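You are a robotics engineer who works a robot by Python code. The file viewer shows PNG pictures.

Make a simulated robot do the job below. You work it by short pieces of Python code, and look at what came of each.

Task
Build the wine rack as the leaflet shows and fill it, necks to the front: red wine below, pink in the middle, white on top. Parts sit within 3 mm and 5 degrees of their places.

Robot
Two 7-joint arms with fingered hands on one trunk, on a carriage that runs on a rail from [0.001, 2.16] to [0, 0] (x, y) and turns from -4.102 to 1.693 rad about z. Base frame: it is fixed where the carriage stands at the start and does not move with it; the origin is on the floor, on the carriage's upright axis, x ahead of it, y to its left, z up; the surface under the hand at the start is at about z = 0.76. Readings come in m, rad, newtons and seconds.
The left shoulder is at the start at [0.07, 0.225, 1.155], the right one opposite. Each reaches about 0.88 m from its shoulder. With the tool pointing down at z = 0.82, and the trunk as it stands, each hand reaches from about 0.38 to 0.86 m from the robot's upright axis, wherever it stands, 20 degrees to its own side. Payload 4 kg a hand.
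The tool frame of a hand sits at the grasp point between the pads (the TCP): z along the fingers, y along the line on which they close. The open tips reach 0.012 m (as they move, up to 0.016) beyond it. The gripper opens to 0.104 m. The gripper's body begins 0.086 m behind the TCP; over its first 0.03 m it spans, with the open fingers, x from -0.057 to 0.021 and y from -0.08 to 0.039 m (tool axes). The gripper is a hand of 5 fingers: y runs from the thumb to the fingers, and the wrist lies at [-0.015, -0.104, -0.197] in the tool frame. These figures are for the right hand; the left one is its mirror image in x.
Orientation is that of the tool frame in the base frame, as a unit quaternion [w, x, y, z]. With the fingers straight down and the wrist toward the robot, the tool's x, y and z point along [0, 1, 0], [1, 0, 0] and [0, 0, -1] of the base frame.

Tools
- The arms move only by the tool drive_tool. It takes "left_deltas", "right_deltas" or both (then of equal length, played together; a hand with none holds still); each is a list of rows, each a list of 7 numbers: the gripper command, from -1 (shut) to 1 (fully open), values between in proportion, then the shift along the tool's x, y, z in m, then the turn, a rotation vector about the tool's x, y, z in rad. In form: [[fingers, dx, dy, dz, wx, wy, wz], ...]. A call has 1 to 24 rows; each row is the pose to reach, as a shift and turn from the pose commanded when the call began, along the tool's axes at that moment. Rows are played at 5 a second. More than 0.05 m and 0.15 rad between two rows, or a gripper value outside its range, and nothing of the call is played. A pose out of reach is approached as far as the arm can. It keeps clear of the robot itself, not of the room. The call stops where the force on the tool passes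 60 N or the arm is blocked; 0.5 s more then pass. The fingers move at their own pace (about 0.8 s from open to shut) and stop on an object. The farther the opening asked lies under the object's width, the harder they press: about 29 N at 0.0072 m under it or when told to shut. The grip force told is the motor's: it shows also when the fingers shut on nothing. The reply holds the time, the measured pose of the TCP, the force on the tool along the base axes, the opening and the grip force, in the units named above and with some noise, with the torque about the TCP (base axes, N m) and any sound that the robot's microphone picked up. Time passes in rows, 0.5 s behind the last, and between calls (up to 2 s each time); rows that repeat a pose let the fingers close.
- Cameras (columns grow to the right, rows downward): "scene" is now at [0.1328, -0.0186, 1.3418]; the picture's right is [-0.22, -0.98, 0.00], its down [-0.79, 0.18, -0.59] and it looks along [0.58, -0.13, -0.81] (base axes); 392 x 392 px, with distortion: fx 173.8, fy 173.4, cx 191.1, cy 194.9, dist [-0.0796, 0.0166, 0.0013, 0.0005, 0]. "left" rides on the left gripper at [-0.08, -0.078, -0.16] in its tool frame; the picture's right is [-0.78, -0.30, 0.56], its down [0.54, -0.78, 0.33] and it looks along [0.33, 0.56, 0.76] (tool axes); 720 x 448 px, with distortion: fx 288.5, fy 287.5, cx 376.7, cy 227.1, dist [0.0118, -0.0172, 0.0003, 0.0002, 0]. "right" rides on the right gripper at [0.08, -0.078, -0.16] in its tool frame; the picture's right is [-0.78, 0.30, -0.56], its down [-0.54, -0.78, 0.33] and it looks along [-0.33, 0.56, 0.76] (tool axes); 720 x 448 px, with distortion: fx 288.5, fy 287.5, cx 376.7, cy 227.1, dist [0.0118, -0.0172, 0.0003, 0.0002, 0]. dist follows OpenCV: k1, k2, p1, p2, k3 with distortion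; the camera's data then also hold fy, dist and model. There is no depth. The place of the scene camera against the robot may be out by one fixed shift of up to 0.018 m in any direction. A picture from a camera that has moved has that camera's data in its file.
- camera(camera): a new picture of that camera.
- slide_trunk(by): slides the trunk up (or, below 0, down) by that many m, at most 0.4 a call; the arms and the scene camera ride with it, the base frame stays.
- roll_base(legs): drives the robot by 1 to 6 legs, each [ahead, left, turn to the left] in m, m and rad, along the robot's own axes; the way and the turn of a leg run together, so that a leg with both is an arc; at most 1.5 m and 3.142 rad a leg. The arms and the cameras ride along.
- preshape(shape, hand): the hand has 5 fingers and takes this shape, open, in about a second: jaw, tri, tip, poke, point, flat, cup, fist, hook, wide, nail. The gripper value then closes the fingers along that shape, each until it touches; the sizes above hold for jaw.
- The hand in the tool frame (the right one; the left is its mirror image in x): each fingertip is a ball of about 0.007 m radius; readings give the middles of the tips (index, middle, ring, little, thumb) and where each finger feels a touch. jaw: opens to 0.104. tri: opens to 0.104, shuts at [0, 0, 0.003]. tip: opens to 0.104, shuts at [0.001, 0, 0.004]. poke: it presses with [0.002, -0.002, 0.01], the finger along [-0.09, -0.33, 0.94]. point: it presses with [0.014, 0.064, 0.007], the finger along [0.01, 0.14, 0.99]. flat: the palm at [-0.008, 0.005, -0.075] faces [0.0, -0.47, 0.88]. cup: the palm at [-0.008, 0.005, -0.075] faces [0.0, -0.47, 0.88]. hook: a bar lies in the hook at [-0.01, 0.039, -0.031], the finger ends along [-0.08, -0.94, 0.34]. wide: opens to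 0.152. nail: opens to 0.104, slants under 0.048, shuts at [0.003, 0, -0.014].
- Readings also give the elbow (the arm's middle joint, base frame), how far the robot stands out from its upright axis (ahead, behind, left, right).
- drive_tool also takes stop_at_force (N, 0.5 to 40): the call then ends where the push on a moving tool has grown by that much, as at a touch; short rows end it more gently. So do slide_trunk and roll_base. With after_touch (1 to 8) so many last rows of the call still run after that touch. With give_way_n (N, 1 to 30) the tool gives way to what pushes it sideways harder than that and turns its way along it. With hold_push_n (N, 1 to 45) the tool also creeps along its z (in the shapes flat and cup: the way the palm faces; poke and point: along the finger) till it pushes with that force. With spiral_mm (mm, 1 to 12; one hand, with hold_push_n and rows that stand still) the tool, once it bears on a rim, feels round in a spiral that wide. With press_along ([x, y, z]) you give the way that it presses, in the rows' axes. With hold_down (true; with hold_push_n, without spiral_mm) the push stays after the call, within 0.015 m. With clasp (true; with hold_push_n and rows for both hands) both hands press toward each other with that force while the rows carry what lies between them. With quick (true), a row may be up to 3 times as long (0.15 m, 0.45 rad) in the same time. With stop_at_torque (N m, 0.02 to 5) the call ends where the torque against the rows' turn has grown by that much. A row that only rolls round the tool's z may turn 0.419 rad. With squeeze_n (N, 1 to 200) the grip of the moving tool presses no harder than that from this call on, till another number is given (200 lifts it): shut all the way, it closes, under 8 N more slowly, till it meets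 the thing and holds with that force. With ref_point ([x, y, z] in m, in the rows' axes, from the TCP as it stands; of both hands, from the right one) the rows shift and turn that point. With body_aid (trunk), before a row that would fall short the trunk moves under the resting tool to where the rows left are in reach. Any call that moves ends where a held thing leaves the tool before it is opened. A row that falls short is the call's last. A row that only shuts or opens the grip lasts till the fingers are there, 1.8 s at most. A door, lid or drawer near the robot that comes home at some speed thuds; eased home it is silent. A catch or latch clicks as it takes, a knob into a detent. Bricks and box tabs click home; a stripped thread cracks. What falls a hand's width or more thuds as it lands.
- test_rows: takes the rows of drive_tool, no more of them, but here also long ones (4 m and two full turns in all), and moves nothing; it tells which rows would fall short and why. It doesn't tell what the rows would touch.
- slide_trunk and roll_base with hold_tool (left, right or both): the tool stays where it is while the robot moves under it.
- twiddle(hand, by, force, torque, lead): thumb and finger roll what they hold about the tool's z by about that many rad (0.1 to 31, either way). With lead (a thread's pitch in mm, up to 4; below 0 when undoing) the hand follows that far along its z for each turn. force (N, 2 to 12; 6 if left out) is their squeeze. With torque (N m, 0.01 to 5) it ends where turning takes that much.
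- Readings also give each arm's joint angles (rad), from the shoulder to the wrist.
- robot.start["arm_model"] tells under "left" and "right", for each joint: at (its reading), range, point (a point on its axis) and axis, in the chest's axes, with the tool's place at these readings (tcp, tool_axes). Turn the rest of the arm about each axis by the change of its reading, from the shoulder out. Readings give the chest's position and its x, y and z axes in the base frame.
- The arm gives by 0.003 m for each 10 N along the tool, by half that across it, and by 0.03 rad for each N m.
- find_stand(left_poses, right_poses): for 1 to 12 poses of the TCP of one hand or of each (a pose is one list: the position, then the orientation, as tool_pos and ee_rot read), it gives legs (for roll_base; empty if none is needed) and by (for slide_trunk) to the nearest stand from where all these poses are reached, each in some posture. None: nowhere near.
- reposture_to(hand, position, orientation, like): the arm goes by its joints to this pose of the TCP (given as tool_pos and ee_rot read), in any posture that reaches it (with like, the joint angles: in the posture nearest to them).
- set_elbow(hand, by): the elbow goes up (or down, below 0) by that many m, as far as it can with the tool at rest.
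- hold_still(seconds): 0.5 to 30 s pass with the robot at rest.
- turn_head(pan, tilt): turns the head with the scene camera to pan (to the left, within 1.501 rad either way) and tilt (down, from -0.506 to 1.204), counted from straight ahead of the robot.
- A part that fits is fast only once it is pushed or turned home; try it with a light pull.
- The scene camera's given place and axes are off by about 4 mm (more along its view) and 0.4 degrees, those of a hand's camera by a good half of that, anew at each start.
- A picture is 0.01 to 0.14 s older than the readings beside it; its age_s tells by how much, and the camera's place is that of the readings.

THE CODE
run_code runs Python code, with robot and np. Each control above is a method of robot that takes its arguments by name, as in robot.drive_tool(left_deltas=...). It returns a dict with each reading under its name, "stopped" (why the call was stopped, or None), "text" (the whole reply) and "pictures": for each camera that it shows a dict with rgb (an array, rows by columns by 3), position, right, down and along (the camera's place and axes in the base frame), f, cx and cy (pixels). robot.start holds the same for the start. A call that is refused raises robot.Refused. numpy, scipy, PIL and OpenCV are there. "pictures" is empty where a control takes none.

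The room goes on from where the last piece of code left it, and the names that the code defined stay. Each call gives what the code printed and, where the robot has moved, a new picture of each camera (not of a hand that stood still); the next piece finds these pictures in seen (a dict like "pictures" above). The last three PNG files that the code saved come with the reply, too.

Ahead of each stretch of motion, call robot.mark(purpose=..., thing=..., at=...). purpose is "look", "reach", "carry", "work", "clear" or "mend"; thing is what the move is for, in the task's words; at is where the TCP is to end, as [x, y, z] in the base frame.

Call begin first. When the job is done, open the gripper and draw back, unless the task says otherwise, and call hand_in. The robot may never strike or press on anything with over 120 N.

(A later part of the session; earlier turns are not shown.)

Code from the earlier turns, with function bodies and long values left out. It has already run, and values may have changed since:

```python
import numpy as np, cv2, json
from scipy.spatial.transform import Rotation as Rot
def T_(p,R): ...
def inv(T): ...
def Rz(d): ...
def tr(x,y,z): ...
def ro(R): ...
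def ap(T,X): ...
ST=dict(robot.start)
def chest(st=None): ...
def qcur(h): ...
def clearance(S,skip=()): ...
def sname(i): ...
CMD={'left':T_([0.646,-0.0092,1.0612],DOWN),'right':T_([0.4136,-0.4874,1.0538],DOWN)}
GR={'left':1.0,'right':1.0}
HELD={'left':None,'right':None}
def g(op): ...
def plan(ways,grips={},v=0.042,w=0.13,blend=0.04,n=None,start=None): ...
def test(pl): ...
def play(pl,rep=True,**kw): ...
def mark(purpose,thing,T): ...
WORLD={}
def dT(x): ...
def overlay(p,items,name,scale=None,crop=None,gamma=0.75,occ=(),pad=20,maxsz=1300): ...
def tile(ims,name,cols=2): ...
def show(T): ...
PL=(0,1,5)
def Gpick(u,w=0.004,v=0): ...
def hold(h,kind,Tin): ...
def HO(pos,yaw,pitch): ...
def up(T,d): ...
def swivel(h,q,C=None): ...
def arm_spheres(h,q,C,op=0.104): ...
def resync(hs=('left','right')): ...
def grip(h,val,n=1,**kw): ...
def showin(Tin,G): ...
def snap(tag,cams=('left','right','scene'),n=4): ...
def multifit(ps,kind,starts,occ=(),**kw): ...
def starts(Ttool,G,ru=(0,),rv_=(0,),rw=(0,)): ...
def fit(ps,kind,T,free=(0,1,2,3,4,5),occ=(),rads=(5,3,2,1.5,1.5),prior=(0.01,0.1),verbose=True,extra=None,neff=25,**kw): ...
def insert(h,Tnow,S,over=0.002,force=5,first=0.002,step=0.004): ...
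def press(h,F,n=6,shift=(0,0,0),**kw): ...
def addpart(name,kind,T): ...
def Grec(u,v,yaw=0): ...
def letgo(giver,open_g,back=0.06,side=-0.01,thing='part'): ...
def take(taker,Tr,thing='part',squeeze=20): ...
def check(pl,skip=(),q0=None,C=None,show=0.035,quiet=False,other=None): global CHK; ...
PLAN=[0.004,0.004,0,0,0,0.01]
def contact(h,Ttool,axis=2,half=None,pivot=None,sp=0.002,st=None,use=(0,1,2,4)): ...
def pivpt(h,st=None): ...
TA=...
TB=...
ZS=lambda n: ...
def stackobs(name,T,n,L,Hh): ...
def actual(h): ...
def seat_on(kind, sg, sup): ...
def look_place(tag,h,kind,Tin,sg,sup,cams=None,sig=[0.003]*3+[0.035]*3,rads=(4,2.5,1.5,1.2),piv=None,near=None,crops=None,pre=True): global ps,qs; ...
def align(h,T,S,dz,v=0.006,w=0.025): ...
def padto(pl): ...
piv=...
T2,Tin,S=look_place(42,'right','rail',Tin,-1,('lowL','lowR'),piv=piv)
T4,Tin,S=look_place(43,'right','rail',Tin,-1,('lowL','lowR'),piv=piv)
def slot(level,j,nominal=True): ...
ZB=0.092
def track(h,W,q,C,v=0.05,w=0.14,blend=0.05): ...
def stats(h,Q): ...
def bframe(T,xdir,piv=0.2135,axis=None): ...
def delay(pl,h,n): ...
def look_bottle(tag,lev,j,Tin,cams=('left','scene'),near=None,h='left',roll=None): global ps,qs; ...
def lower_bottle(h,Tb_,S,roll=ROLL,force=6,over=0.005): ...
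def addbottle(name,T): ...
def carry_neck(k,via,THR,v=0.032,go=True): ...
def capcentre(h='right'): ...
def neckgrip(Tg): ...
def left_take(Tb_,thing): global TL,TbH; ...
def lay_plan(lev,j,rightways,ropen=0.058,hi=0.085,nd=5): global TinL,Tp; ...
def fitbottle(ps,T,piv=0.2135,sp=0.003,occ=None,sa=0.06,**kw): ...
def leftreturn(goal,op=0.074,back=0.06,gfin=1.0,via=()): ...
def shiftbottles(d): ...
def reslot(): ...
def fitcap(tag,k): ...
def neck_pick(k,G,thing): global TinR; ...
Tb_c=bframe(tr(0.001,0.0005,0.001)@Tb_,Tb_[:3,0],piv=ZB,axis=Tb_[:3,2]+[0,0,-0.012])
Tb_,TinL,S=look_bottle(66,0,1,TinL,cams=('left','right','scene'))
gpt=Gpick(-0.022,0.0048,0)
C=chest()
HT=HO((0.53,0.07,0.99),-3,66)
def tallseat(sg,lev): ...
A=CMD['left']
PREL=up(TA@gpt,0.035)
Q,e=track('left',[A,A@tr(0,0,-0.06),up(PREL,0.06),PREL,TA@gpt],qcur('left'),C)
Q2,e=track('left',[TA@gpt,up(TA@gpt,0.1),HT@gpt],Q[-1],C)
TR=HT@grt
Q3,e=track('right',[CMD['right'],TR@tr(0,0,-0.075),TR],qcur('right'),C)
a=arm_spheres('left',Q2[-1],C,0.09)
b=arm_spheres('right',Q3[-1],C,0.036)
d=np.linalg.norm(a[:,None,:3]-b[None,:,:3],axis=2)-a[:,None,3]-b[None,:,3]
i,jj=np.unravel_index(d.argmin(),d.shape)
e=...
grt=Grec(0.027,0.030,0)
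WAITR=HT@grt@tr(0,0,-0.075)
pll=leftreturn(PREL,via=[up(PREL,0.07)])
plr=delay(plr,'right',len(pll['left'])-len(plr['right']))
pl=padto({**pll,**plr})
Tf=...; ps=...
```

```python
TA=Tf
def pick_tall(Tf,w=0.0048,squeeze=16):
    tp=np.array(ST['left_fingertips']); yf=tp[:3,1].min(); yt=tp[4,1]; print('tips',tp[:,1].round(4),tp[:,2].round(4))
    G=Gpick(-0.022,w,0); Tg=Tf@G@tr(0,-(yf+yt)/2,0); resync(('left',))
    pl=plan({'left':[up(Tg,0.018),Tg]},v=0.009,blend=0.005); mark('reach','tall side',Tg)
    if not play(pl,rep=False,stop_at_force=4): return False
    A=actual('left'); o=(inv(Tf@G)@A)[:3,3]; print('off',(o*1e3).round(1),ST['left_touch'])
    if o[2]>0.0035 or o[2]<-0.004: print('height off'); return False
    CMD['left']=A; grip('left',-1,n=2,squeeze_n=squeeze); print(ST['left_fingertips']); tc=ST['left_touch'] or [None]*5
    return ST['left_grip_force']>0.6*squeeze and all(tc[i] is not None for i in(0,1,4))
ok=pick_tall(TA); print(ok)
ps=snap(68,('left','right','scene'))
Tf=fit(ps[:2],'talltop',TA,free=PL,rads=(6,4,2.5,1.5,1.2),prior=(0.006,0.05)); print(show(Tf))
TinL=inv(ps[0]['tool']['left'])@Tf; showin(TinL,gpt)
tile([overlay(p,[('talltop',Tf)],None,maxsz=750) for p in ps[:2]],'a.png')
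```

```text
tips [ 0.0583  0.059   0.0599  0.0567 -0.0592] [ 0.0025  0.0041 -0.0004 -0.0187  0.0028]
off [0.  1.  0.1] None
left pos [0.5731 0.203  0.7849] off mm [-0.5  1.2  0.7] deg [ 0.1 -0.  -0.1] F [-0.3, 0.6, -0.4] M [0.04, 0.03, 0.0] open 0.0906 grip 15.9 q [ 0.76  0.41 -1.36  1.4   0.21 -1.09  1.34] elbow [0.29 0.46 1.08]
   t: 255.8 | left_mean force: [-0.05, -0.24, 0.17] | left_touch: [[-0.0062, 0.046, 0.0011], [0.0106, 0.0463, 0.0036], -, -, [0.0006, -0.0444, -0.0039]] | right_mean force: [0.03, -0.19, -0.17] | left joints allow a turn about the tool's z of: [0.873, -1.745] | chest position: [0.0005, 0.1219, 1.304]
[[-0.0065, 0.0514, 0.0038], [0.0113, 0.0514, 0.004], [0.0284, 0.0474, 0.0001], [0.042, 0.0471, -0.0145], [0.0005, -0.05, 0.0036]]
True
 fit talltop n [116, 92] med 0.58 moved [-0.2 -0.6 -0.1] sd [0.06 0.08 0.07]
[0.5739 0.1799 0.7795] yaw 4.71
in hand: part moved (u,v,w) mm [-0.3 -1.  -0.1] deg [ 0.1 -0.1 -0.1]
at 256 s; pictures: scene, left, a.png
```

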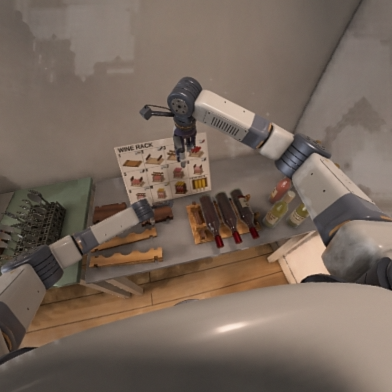

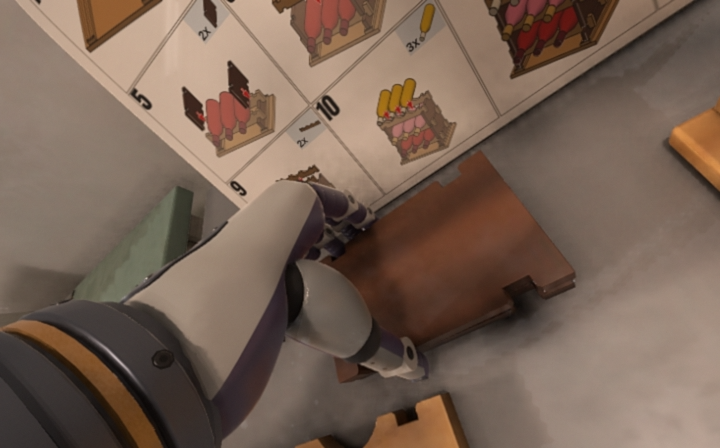

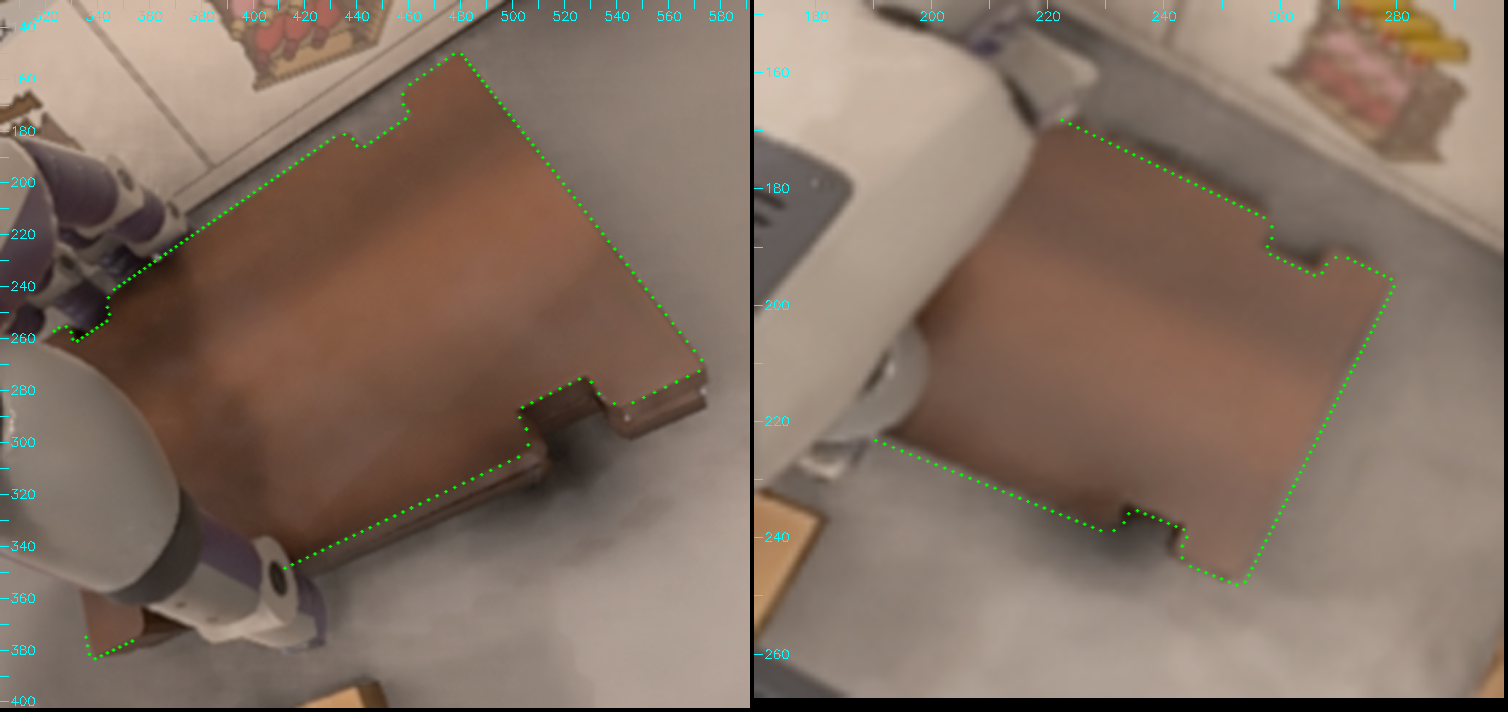

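```python
TinL=inv(gpt)@tr(-0.0003,-0.0008,0); hold('left','tall',TinL); stackobs('TA',TA,1,0.075,0.045)
A=CMD['left']; mark('carry','tall side',HT@gpt)
play({'left':[(up(A,z),-1) for z in(0.002,0.007,0.015,0.025,0.032)]})
def tallL(ps,TinL,rus=(-4,0,4),rvs=(-4,0,4,8)):
    A=ps[0]['tool']['left']; ex=contact('left',A,axis=1,half=0.045,use=(0,1,4))
    T1=multifit(ps[:2],'tall',starts(A,inv(TinL),ru=rus,rv_=rvs),extra=ex,prior=(0.005,0.1),occ=list(WORLD.values()))
    showin(inv(A)@T1,gpt); tile([overlay(p,[('tall',T1)],None,maxsz=750) for p in ps[:2]],'a.png'); return T1
ps=snap(69); T1=tallL(ps,TinL); TinL=inv(ps[0]['tool']['left'])@T1
```

```text
left pos [0.5723 0.2025 0.8149] off mm [-1.3  0.7 -1.3] deg [ 0.1 -0.  -0.1] F [0.3, -0.3, -1.4] M [0.02, -0.02, -0.02] open 0.0906 grip 16.1 q [ 0.78  0.44 -1.34  1.5   0.24 -1.17  1.32] elbow [0.3  0.47 1.08]
   t: 257.2 | left_touch: [[-0.0064, 0.0446, 0.0008], [0.0113, 0.0462, 0.0036], -, -, [0.0001, -0.0448, -0.003]] | left joints allow a turn about the tool's z of: [0.873, -1.92] | chest position: [0.001, 0.122, 1.304]
scores [np.float64(0.67), np.float64(0.67), np.float64(0.67), np.float64(0.67), np.float64(0.67), np.float64(0.67)]
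 fit tall n [149, 94] med 0.24 moved [ 0.   0.  -0.1  0.1  0.   0. ] sd [0.08 0.1  0.36 0.42 0.25 0.09]
in hand: part moved (u,v,w) mm [-0.8  0.5 -3.2] deg [ 1.4  2.5 -0.3]
at 257 s; pictures: scene, left, a.png
```

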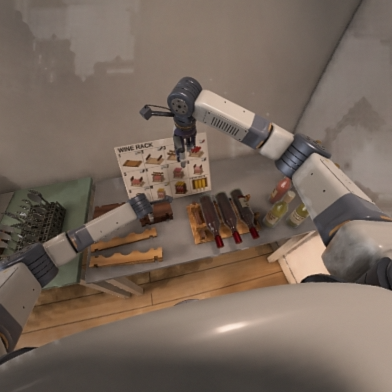

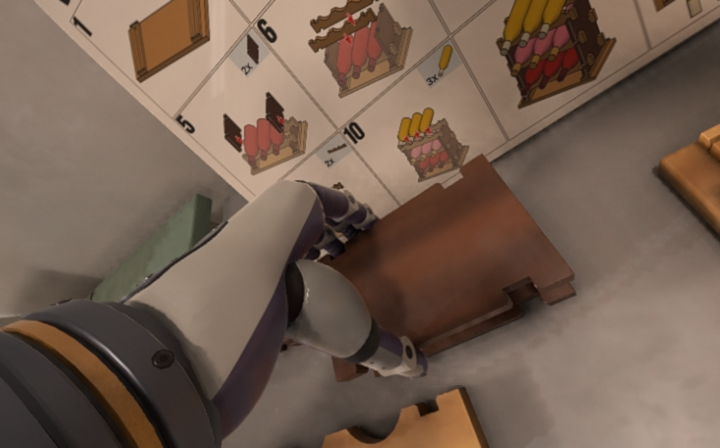

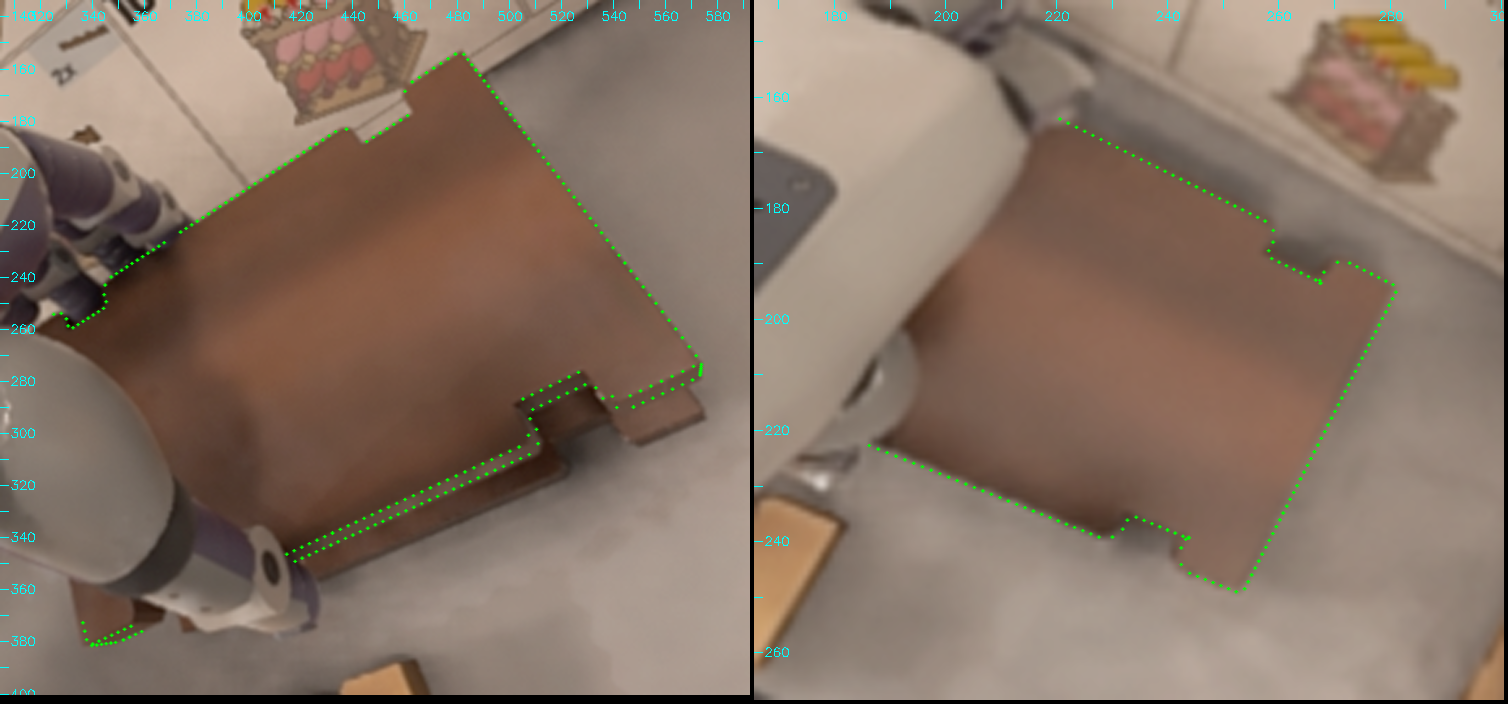

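```python
hold('left','tall',TinL); A=CMD['left']; HL=HT@inv(TinL)
pl=plan({'left':[tr(-0.015,0,0.05)@A,HL]},v=0.035,w=0.12,blend=0.04); check(pl,skip=('TA',))
if test(pl) and CHK['self_'][0]>0.012:
    play(pl); ps=snap(70); T1=tallL(ps,TinL)
```

```text
rows 13 self (0.045, 'finger0.1', 'thumb.0', 12)
  left margin 0.52 err 0.0000 0.000 q [ 0.69  0.34 -1.65  1.75 -1.12 -1.49  1.78] sw 61 elbow [0.28 0.44 1.05]
  near: []
  test: every row is in reach
left pos [0.5241 0.0916 0.9928] off mm [-0.4 -0.2  0.3] deg [-0.2 -0.1 -0.1] F [-0.4, -1.3, -1.1] M [0.01, -0.01, 0.03] open 0.0908 grip 16.0 q [ 0.68  0.34 -1.64  1.75 -1.13 -1.48  1.79] elbow [0.28 0.44 1.05]
   t: 260.2 | left_touch: [[-0.006, 0.0447, 0.003], [0.0113, 0.0447, 0.0044], -, -, [-0.0002, -0.0469, -0.0023]] | left joints allow a turn about the tool's z of: [3.142, -1.571] | chest position: [0.0002, 0.1215, 1.305]
scores [np.float64(0.53), np.float64(0.53), np.float64(0.53), np.float64(0.53), np.float64(0.53), np.float64(0.53)]
 fit tall n [140, 97] med 0.26 moved [-0.  0.  0.  0. -0. -0.] sd [0.05 0.07 0.09 0.12 0.12 0.07]
in hand: part moved (u,v,w) mm [-1.8 -1.5  0.4] deg [ 0.3  0.9 -0.5]
at 260 s; pictures: scene, left, a.png
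```

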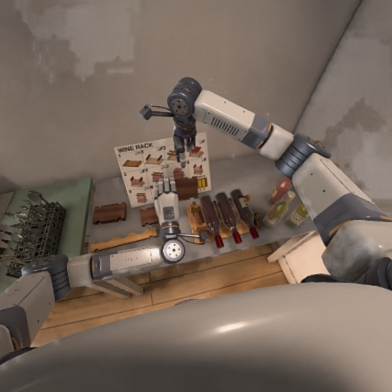

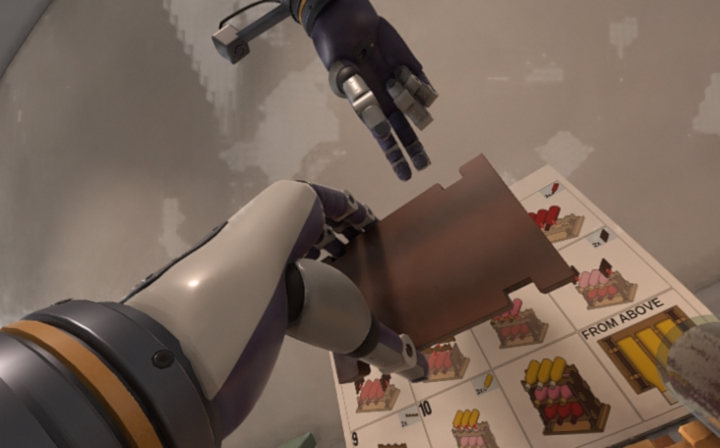

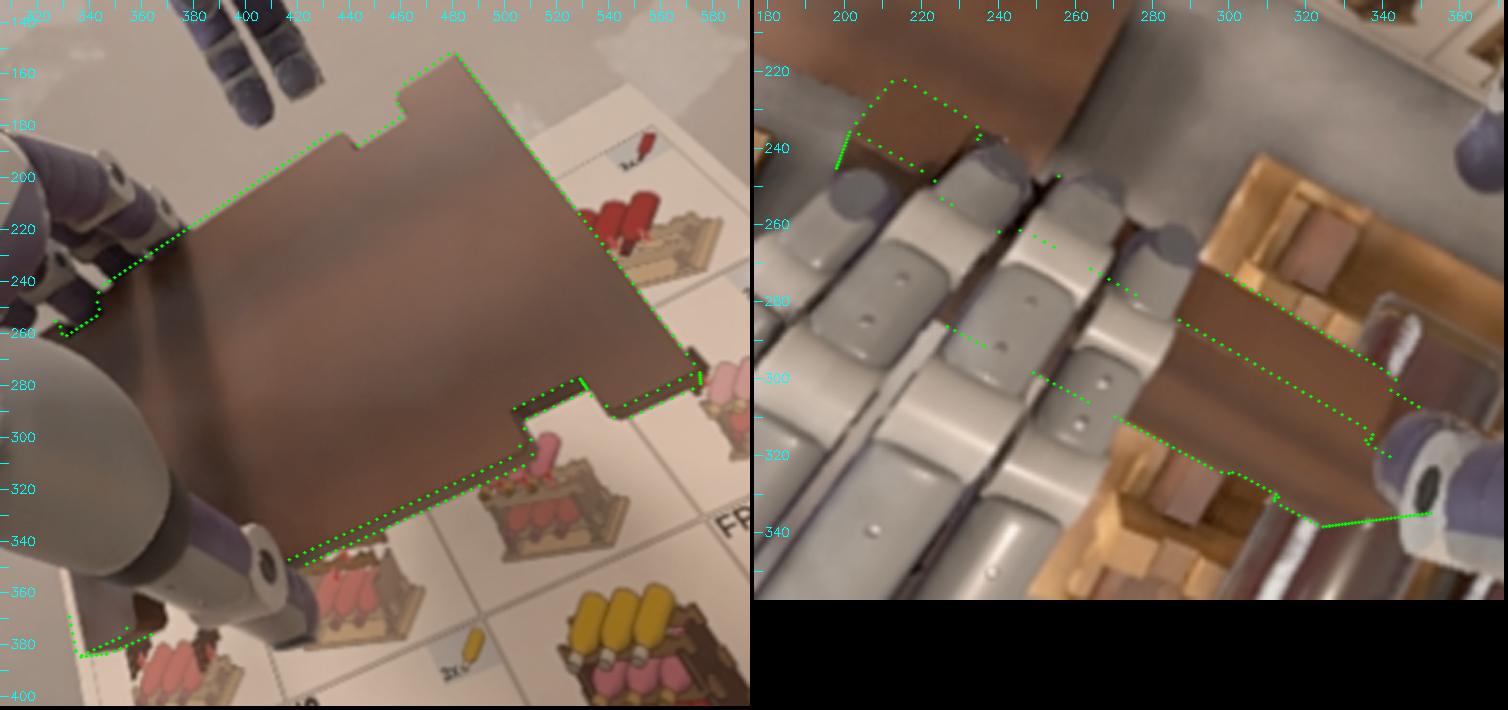

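```python
grt=Grec(0.021,0.030,0)
def hand_tall(T1,tag):
    global T2,Tin,piv,ps
    hold('left','tall',inv(ps[0]['tool']['left'])@T1)
    if not take('right',T1@grt,'tall side',squeeze=14): return False
    resync(('left',)); letgo('left',0.104,back=0.05,side=0.012,thing='tall side')
    ps=snap(tag,('right','left','scene')); A=ps[0]['tool']['right']
    T2=multifit(ps[:2],'tall',starts(A,grt,ru=(-3,0,3),rv_=(-3,0,3),rw=(-3,0,3,6)),extra=contact('right',A),prior=(0.005,0.1),occ=list(WORLD.values()))
    Tin=inv(A)@T2; showin(Tin,grt); hold('right','tall',Tin); piv=ap(inv(T2),ap(A,pivpt('right'))); print(piv)
    tile([overlay(p,[('tall',T2)],None,maxsz=750) for p in ps[:2]],'a.png'); return True
print(hand_tall(T1,71))
```

```text
rows 6 self (0.012, 'held', 'thumb.0', 4)
  right margin 0.26 err 0.0000 0.000 q [ 1.15  0.43 -1.19  1.63  1.   -1.7   1.13] sw 67 elbow [ 0.36 -0.23  1.18]
  near: []
  test: every row is in reach
taker off [ 0.3  0.7 -0.2]
right pos [0.5374 0.0499 1.0175] off mm [0.8 0.4 0. ] deg [ 0.2  0.1 -0.1] F [0.4, -0.6, 0.0] M [0.03, -0.03, 0.01] open 0.0095 grip 14.7 q [ 1.16  0.44 -1.2   1.63  1.01 -1.69  1.14] elbow [ 0.36 -0.24  1.19]
   t: 263.6 | left_mean force: [-0.36, 0.12, -1.28] | left_touch: [[-0.0062, 0.0434, 0.0036], [0.0109, 0.044, 0.0046], -, -, [0.0007, -0.0449, -0.0043]] | right_mean force: [0.29, -0.01, -0.03] | right_touch: [[0.009, 0.0054, 0.0041], [-0.009, 0.0052, 0.0039], -, -, [-0.0001, -0.0097, 0.0029]] | right joints allow a turn about the tool's z of: [1.92, -2.443] | chest position: [0.0, 0.1198, 1.3061]
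left pos [0.4817 0.1113 1.014 ] off mm [1.2 2.7 0.4] deg [ 0.1 -0.  -0. ] F [-0.5, 0.4, 0.0] M [0.04, 0.01, 0.02] open 0.0981 grip 0.0 q [ 0.65  0.41 -1.67  1.93 -1.17 -1.56  1.7 ] elbow [0.27 0.46 1.05]
   t: 270.1 | right_touch: [[0.0092, 0.0059, 0.0038], [-0.008, 0.0049, 0.0042], -, -, [0.001, -0.0093, 0.0033]] | left joints allow a turn about the tool's z of: [2.967, -1.745] | chest position: [0.0008, 0.1221, 1.3048]
scores [np.float64(0.53), np.float64(0.53), np.float64(0.53), np.float64(0.53), np.float64(0.53), np.float64(0.53)]
 fit tall n [142, 150] med 0.33 moved [ 0.   0.1  0.   0.   0.  -0. ] sd [0.08 0.07 0.07 0.1  0.09 0.08]
in hand: part moved (u,v,w) mm [ 2.7 -0.9  1.8] deg [-0.8 -1.8  2.2]
[0.0144 0.0264 0.0004]
True
at 270 s; pictures: scene, right, left, a.png
```

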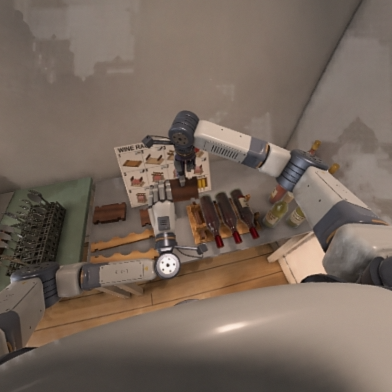

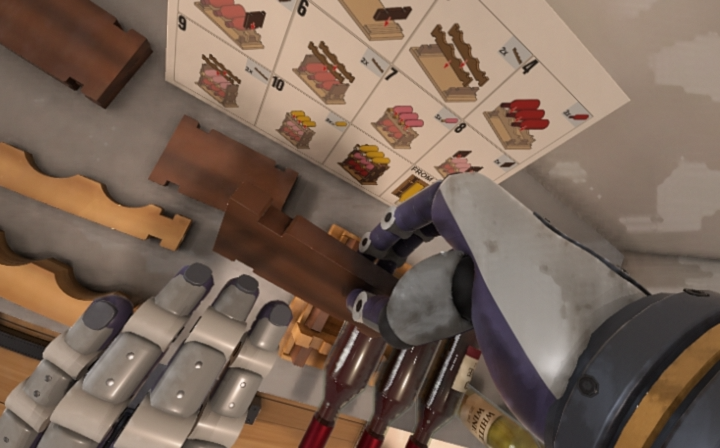

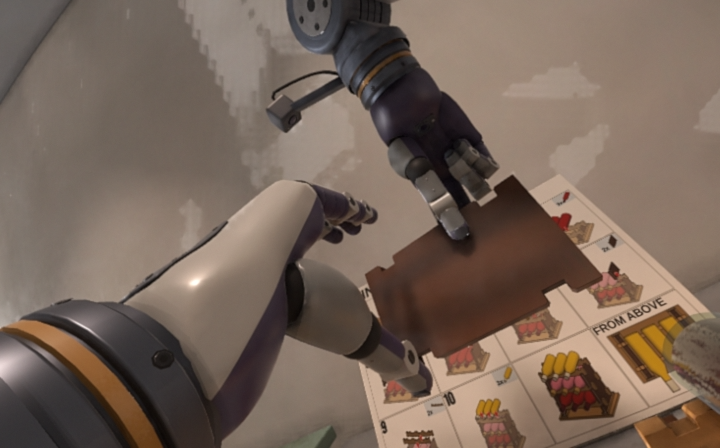

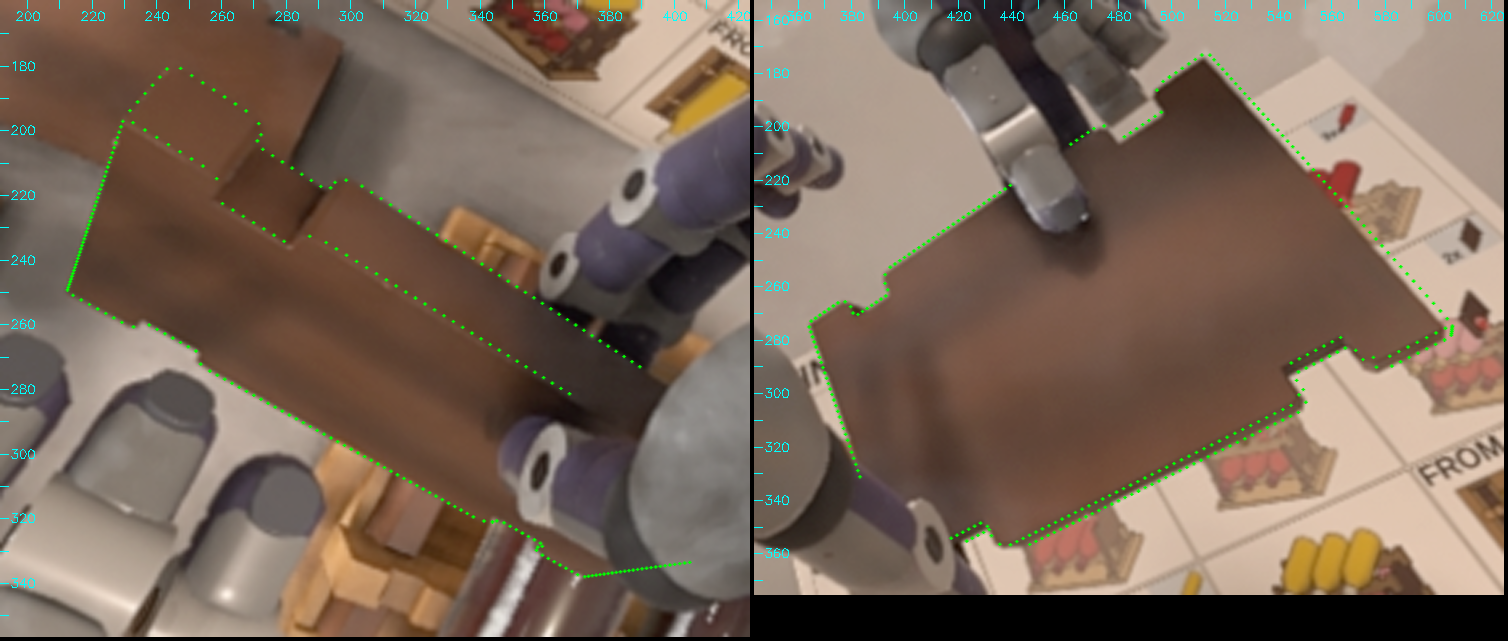

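```python
def letgo(giver,open_g,back=0.06,side=-0.01,thing='part'):
    HELD[giver]=None; A=CMD[giver]; Tb1=A@tr(side,0,-back); mark('clear',thing,Tb1)
    pl={giver:[(A@tr(0,0,-0.0006),g(open_g)),(A@tr(0,0,-0.0012),g(open_g)),(A@tr(0,0,-0.002),g(open_g))]}; GR[giver]=g(open_g); pl[giver]+=plan({giver:Tb1},v=0.03,start={giver:A@tr(0,0,-0.002)})[giver]
    return play(pl)
TA1=TA.copy(); TA1[2,3]=ZS(1); PREL=up(TA1@gpt,0.035)
resync(); Sf=tallseat(-1,0); Tt=up(Sf,0.026)@inv(Tin); A=CMD['right']
pl=plan({'right':[tr(-0.005,-0.09,0)@A@ro(Rz(-8)),up(Tt,0.085),Tt],'left':[tr(-0.01,0.05,-0.01)@CMD['left'],up(PREL,0.07),PREL]},v=0.035,w=0.125,blend=0.04); check(pl)
if test(pl) and CHK['self_'][0]>0.015:
    mark('carry','tall side',Tt); play(pl)
    T2,Tin,S=look_place(72,'right','tall',Tin,-1,('railB0','railF0'),piv=piv)
```

```text
rows 19 self (0.04, 'thumb.0', 'held', 0)
  right margin 0.33 err 0.0002 0.000 q [ 0.81  1.01 -0.95  1.27  1.89 -1.4  -1.54] sw 80 elbow [ 0.22 -0.38  1.18]
  left margin 0.45 err 0.0001 0.000 q [ 0.8   0.43 -1.39  1.47  0.24 -1.14  1.36] sw 69 elbow [0.3  0.47 1.09]
  near: [('r', 'railB0', 0.007, 'held', 18), ('r', 's0R', 0.008, 'held', 18), ('r', 'railF0', 0.009, 'held', 18), ('l', 'TA', 0.024, 'finger0.0', 18), ('l', 'RB', 0.024, 'thumb.0', 18), ('l', 'leaf', 0.027, 'finger0.0', 18), ('l', 'table', 0.035, 'finger0.0', 18), ('r', 'lowR', 0.035, 'held', 18)]
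  test: every row is in reach
right pos [ 0.5068 -0.2431  0.9251] off mm [ 1.2  1.2 -1.5] deg [0.  0.1 0.3] F [-1.1, -0.8, -0.8] M [0.02, -0.03, -0.01] open 0.0084 grip 13.9 q [ 0.8   1.   -0.94  1.27  1.88 -1.4  -1.54] elbow [ 0.22 -0.38  1.18]
left pos [0.57   0.2031 0.805 ] off mm [-2.6  1.4 -1.3] deg [0. 0. 0.] F [-0.6, 0.3, 0.9] M [0.02, -0.01, 0.02] open 0.0982 grip 0.0 q [ 0.8   0.44 -1.39  1.48  0.24 -1.14  1.36] elbow [0.3  0.47 1.09]
   t: 274.4 | right_touch: [[0.0091, 0.0053, 0.0038], [-0.0081, 0.0057, 0.0036], -, -, [0.0006, -0.0086, 0.0024]] | left joints allow a turn about the tool's z of: [0.873, -1.92] | right joints allow a turn about the tool's z of: [4.014, -1.745] | chest position: [0.0001, 0.1211, 1.3055]
pre [0.73 0.73 0.73]
r/base 262 0.28 | r/lowR 97 0.17 | r/railB0 57 0.27 | r/railF0 47 0.41 | r/part 155 0.16 | l/base 48 0.19 | s/base 389 0.34 | s/lowL 116 0.35 | s/lowR 12 0.15 | s/railB0 67 0.34 | s/railF0 89 0.25 | s/part 139 0.19
 cams [[0.0, 0.0, 0.0], [0.3, 0.1, 1.0], [-0.6, 0.4, -1.5]]
base [ 0.4846 -0.1246  0.76  ] yaw 90.08
part - seat: mm [ 2.1 -0.8 21. ] deg [-1.07 -0.8   0.88]
 ends [[2.8, -2.4, 20.3], [2.7, -0.9, 21.7]]
 moved in hand [-0.6 -1.6  0.7] [-1.   0.5  0.9]
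at 274 s; pictures: scene, right, left, a.png
```

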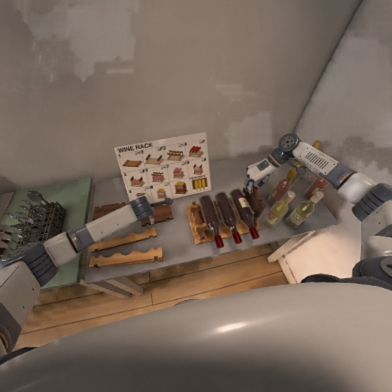

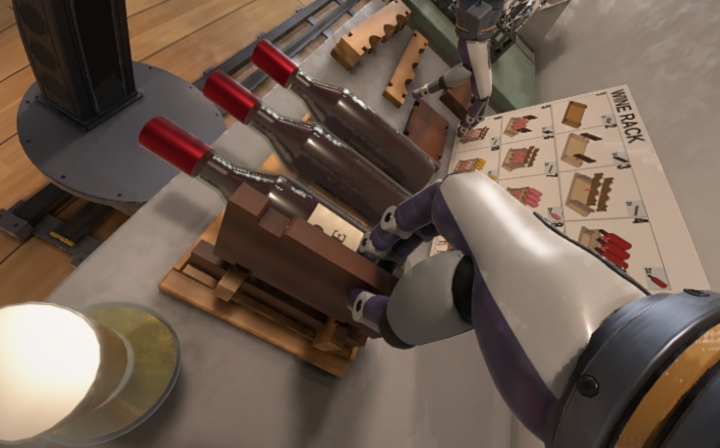

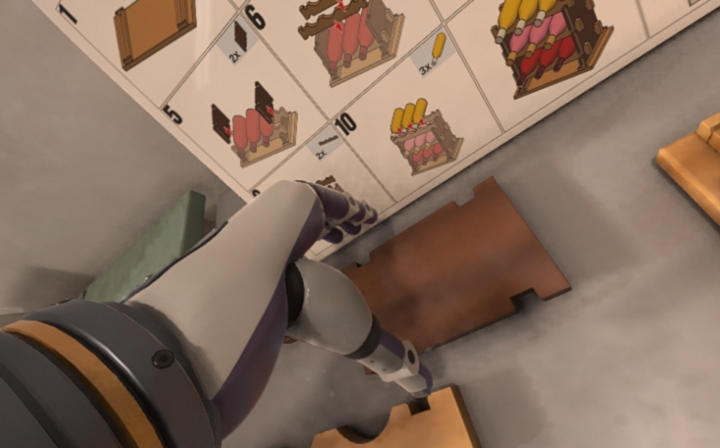

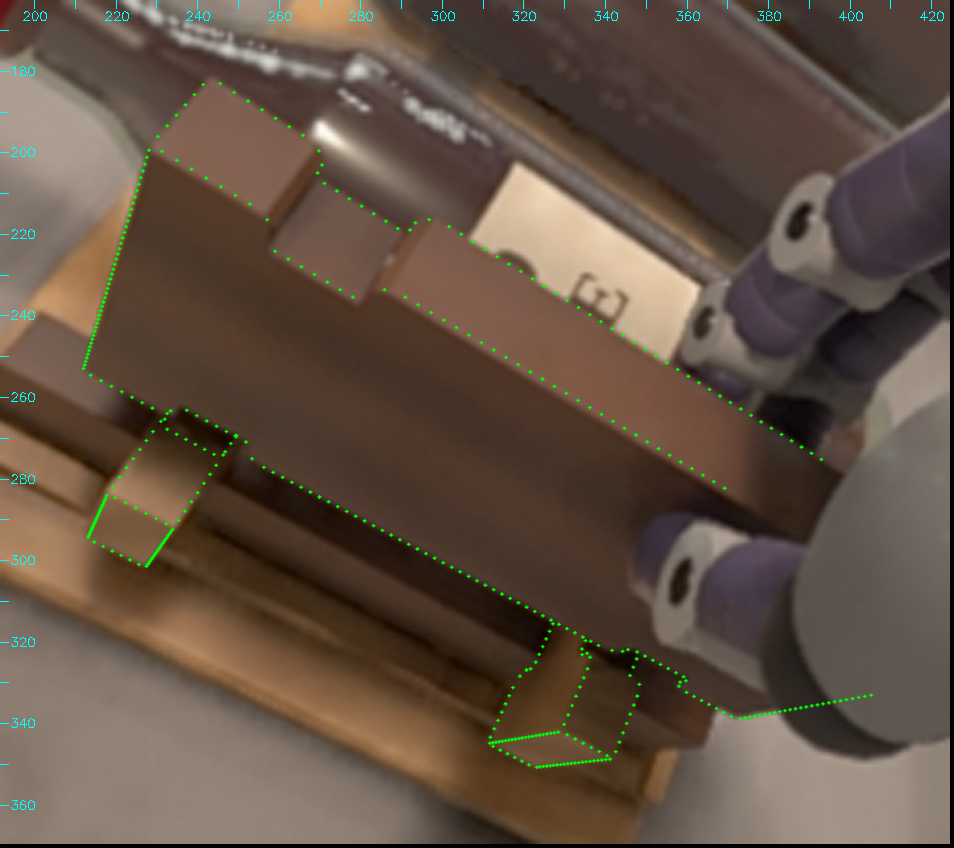

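```python
for k,(kind,T) in WORLD.items(): print(k,T[:3,3].round(4),np.degrees(Rot.from_matrix(T[:3,:3]).as_euler('xyz')).round(1))
def nomz(k):
    if k.startswith('low'): return 0.7942
    return {'rail':0.8192,'tall':0.8692}[k[:4]]+0.1*int(k[-1])
def level_(k,T):
    u=T[:3,0]*[1,1,0]; u/=np.linalg.norm(u); v=np.array([0,0,1.]); return T_([T[0,3],T[1,3],nomz(k)],np.array([u,v,np.cross(u,v)]).T)
def setworld(res):
    if 'base' in res:
        D=res['base']@inv(WORLD['base'][1]); WORLD['base']=('base',res['base'])
    for k in WORLD:
        if k!='base': addpart(k,WORLD[k][0],level_(k,res[k] if k in res else D@WORLD[k][1]))
    reslot()
def rackobjs(sig=[0.0007,0.0003,0.0007,0.012,0.004,0.002]):
    Bq=WORLD['base'][1]; d={'base':dict(kind='base',T=Bq,sig=PLAN)}
    for k,(kind,T) in WORLD.items():
        if k!='base': d[k]=dict(kind=kind,T=inv(Bq)@T,sig=sig,parent='base')
    return d
setworld({'base':WORLD['base'][1]})
T2,Tin,S=look_place(72,'right','tall',Tin,-1,('railB0','railF0'),piv=piv)
```

```text
base [ 0.4846 -0.1246  0.76  ] [0.  0.  0.1]
lowL [ 0.4852 -0.0043  0.7939] [ 88.   -0.5 180. ]
lowR [ 0.4845 -0.2454  0.7921] [ 91.5   0.8 179.5]
railB0 [ 0.5338 -0.1261  0.8211] [ 90.   -0.3 -90.1]
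railF0 [ 0.4342 -0.1255  0.8203] [ 90.8  -0.2 -89.8]
pre [0.73 0.73 0.73]
r/base 269 0.34 | r/lowR 103 0.22 | r/railB0 56 0.35 | r/railF0 45 0.23 | r/part 156 0.17 | l/base 46 0.17 | s/base 390 0.33 | s/lowL 122 0.38 | s/lowR 15 0.18 | s/railB0 65 0.36 | s/railF0 102 0.22 | s/part 167 0.22
 cams [[0.0, 0.0, 0.0], [0.3, 0.2, 1.1], [-0.4, 0.4, -1.6]]
base [ 0.4846 -0.1245  0.76  ] yaw 90.12
part - seat: mm [ 1.7 -1.1 23.1] deg [-1.03 -0.77  0.88]
 ends [[2.3, -2.7, 22.4], [2.3, -1.2, 23.8]]
 moved in hand [0.  0.1 0. ] [ 0.  0. -0.]
at 274 s; pictures: a.png
```

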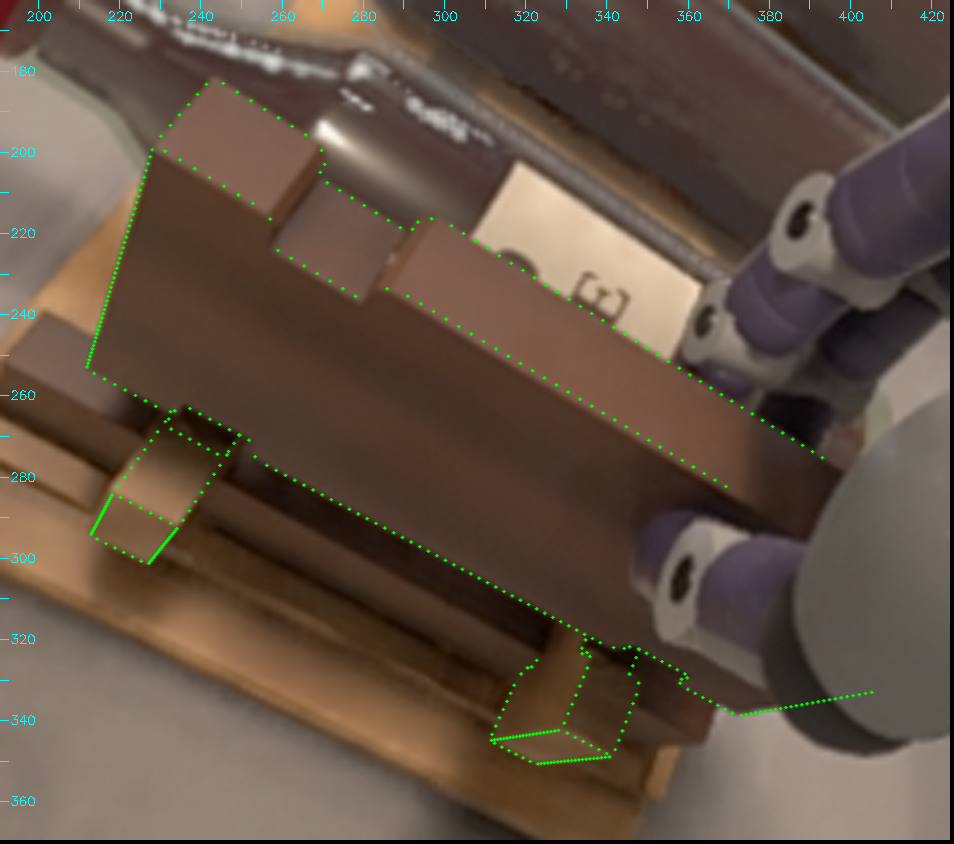

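```python
align('right',T2,S,0.013)
T2,Tin,S=look_place(73,'right','tall',Tin,-1,('railB0','railF0'),piv=piv)
```

```text
right pos [ 0.5052 -0.2436  0.9153] off mm [ 0.2 -0.1  1.4] deg [ 0.3 -0.1  0. ] F [-0.4, -0.1, -0.1] M [0.0, -0.03, 0.03] open 0.0084 grip 14.5 q [ 0.79  0.98 -0.93  1.23  1.9  -1.4  -1.56] elbow [ 0.22 -0.38  1.17]
   t: 275.6 | right_touch: [[0.0095, 0.0049, 0.0036], [-0.0085, 0.0047, 0.0043], -, -, [0.0013, -0.0091, 0.0029]] | right joints allow a turn about the tool's z of: [4.014, -1.745] | chest position: [0.0002, 0.1211, 1.3055]
pre [0.73 0.73 0.73]
r/base 243 0.35 | r/lowR 105 0.19 | r/railB0 55 0.34 | r/railF0 43 0.15 | r/part 153 0.17 | l/base 45 0.15 | s/base 370 0.31 | s/lowL 124 0.30 | s/lowR 13 0.24 | s/railB0 64 0.41 | s/railF0 94 0.24 | s/part 119 0.15
 cams [[0.0, 0.0, 0.0], [-0.5, 0.3, 1.6], [-1.0, -0.0, -2.9]]
base [ 0.485  -0.1238  0.76  ] yaw 90.11
part - seat: mm [ 0.7  0.2 14.9] deg [ 0.36  0.12 -0.08]
 ends [[0.6, 0.6, 15.0], [0.6, 0.5, 14.8]]
 moved in hand [ 0.8  1.1 -0.4] [ 0.1  0.  -0.2]
at 276 s; pictures: scene, right, a.png
```

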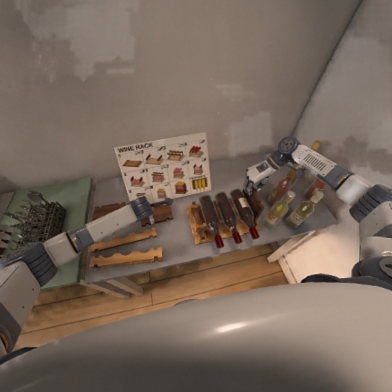

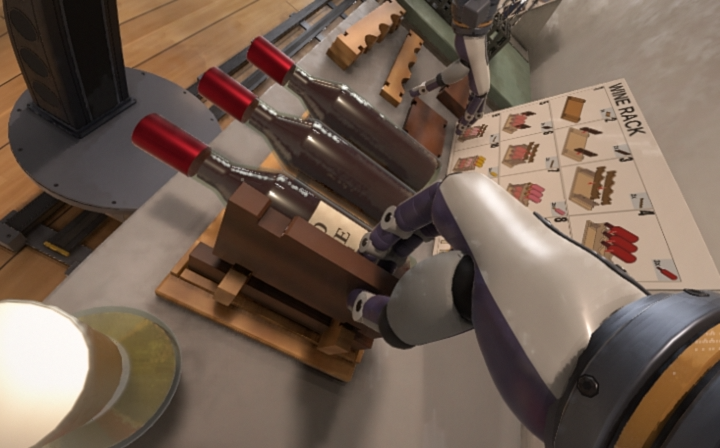

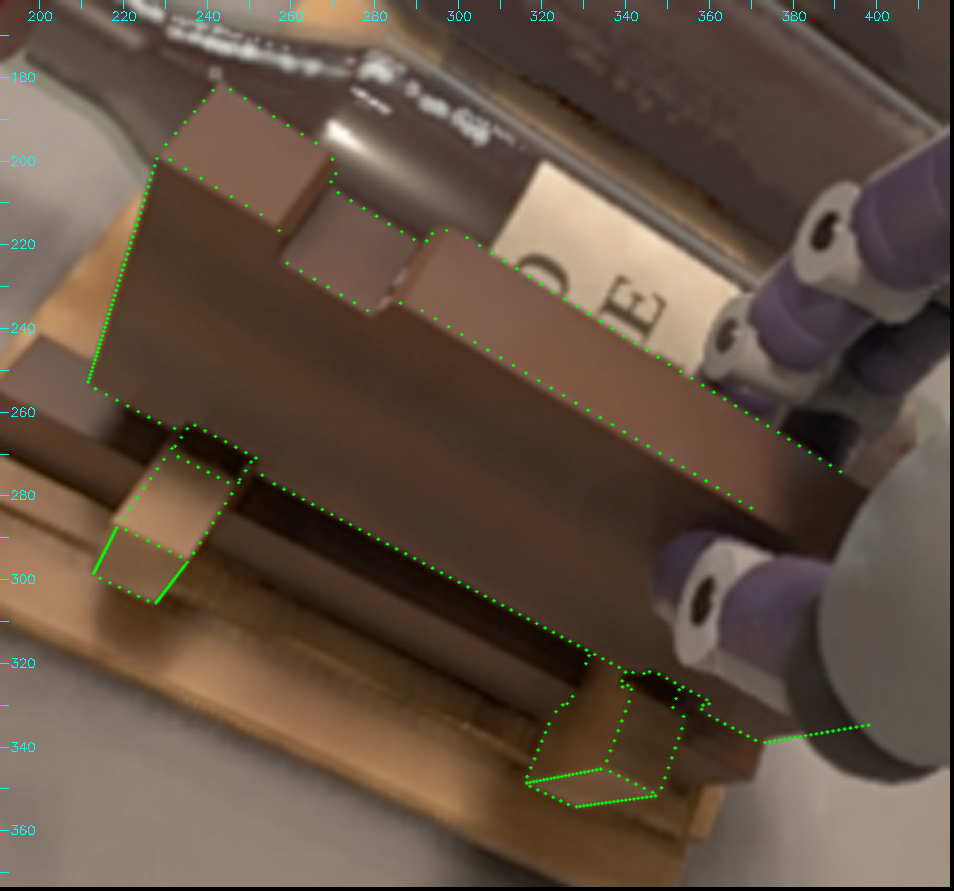

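```python
def seat_it(tag,kind,sg,sup,thing,F=6):
    global T4,Tin,S
    T3=insert('right',T2,S,over=0.003,force=7,first=0.001,step=0.002)
    if T3[2,3]-S[2,3]<0.003:
        mark('work',thing,actual('right')); press('right',F)
    T4,Tin,S=look_place(tag,'right',kind,Tin,sg,sup,piv=piv)
seat_it(74,'tall',-1,('railB0','railF0'),'tall side')
```

```text
stopped: None | went down mm 13.9 of 14.9
right pos [ 0.5047 -0.2432  0.9022] off mm [-0.2 -0.2  5.3] deg [-0.1 -0.1 -0.1] F [2.1, 0.8, 6.6] M [0.01, -0.02, 0.0] open 0.0084 grip 13.9 q [ 0.77  0.97 -0.93  1.21  1.88 -1.38 -1.58] elbow [ 0.22 -0.37  1.17]
   t: 277.9 | right_touch: [[0.009, 0.0043, 0.0041], [-0.0082, 0.0049, 0.004], -, -, [0.0008, -0.0087, 0.0033]] | right joints allow a turn about the tool's z of: [4.014, -1.745] | chest position: [-0.0011, 0.1223, 1.305]
stopped: None | moved mm [-0.1 -0.   0. ]
right pos [ 0.5047 -0.2432  0.9022] off mm [0.7 0.2 1.3] deg [-0.  -0.   0.1] F [2.6, 0.4, 5.5] M [-0.02, 0.01, 0.02] open 0.0084 grip 14.0 q [ 0.77  0.97 -0.93  1.21  1.88 -1.38 -1.58] elbow [ 0.22 -0.37  1.17]
   t: 279.3 | left_mean force: [0.23, 0.15, -0.13] | right_mean force: [2.27, 0.15, 6.06] | right_touch: [[0.0091, 0.0045, 0.0037], [-0.0078, 0.0048, 0.0039], -, -, [0.0003, -0.0089, 0.0032]] | right joints allow a turn about the tool's z of: [4.014, -1.745] | chest position: [-0.001, 0.1222, 1.3049]
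pre [0.72 0.72 0.72]
r/base 239 0.36 | r/lowR 102 0.20 | r/railB0 47 0.42 | r/railF0 33 0.08 | r/part 147 0.14 | l/base 39 0.21 | s/base 370 0.29 | s/lowL 133 0.43 | s/lowR 18 0.21 | s/railB0 60 0.39 | s/railF0 91 0.33 | s/part 120 0.20
 cams [[0.0, 0.0, 0.0], [-0.1, 0.5, 0.2], [-0.4, 0.3, -2.7]]
base [ 0.4843 -0.1243  0.76  ] yaw 90.06
part - seat: mm [-0.4 -0.5  1. ] deg [-0.26 -0.1   0.22]
 ends [[-0.3, -0.9, 0.9], [-0.3, -0.6, 1.1]]
 moved in hand [-0.5 -0.1  0.5] [-0.1  0.2  0. ]
at 279 s; pictures: scene, right, a.png
```

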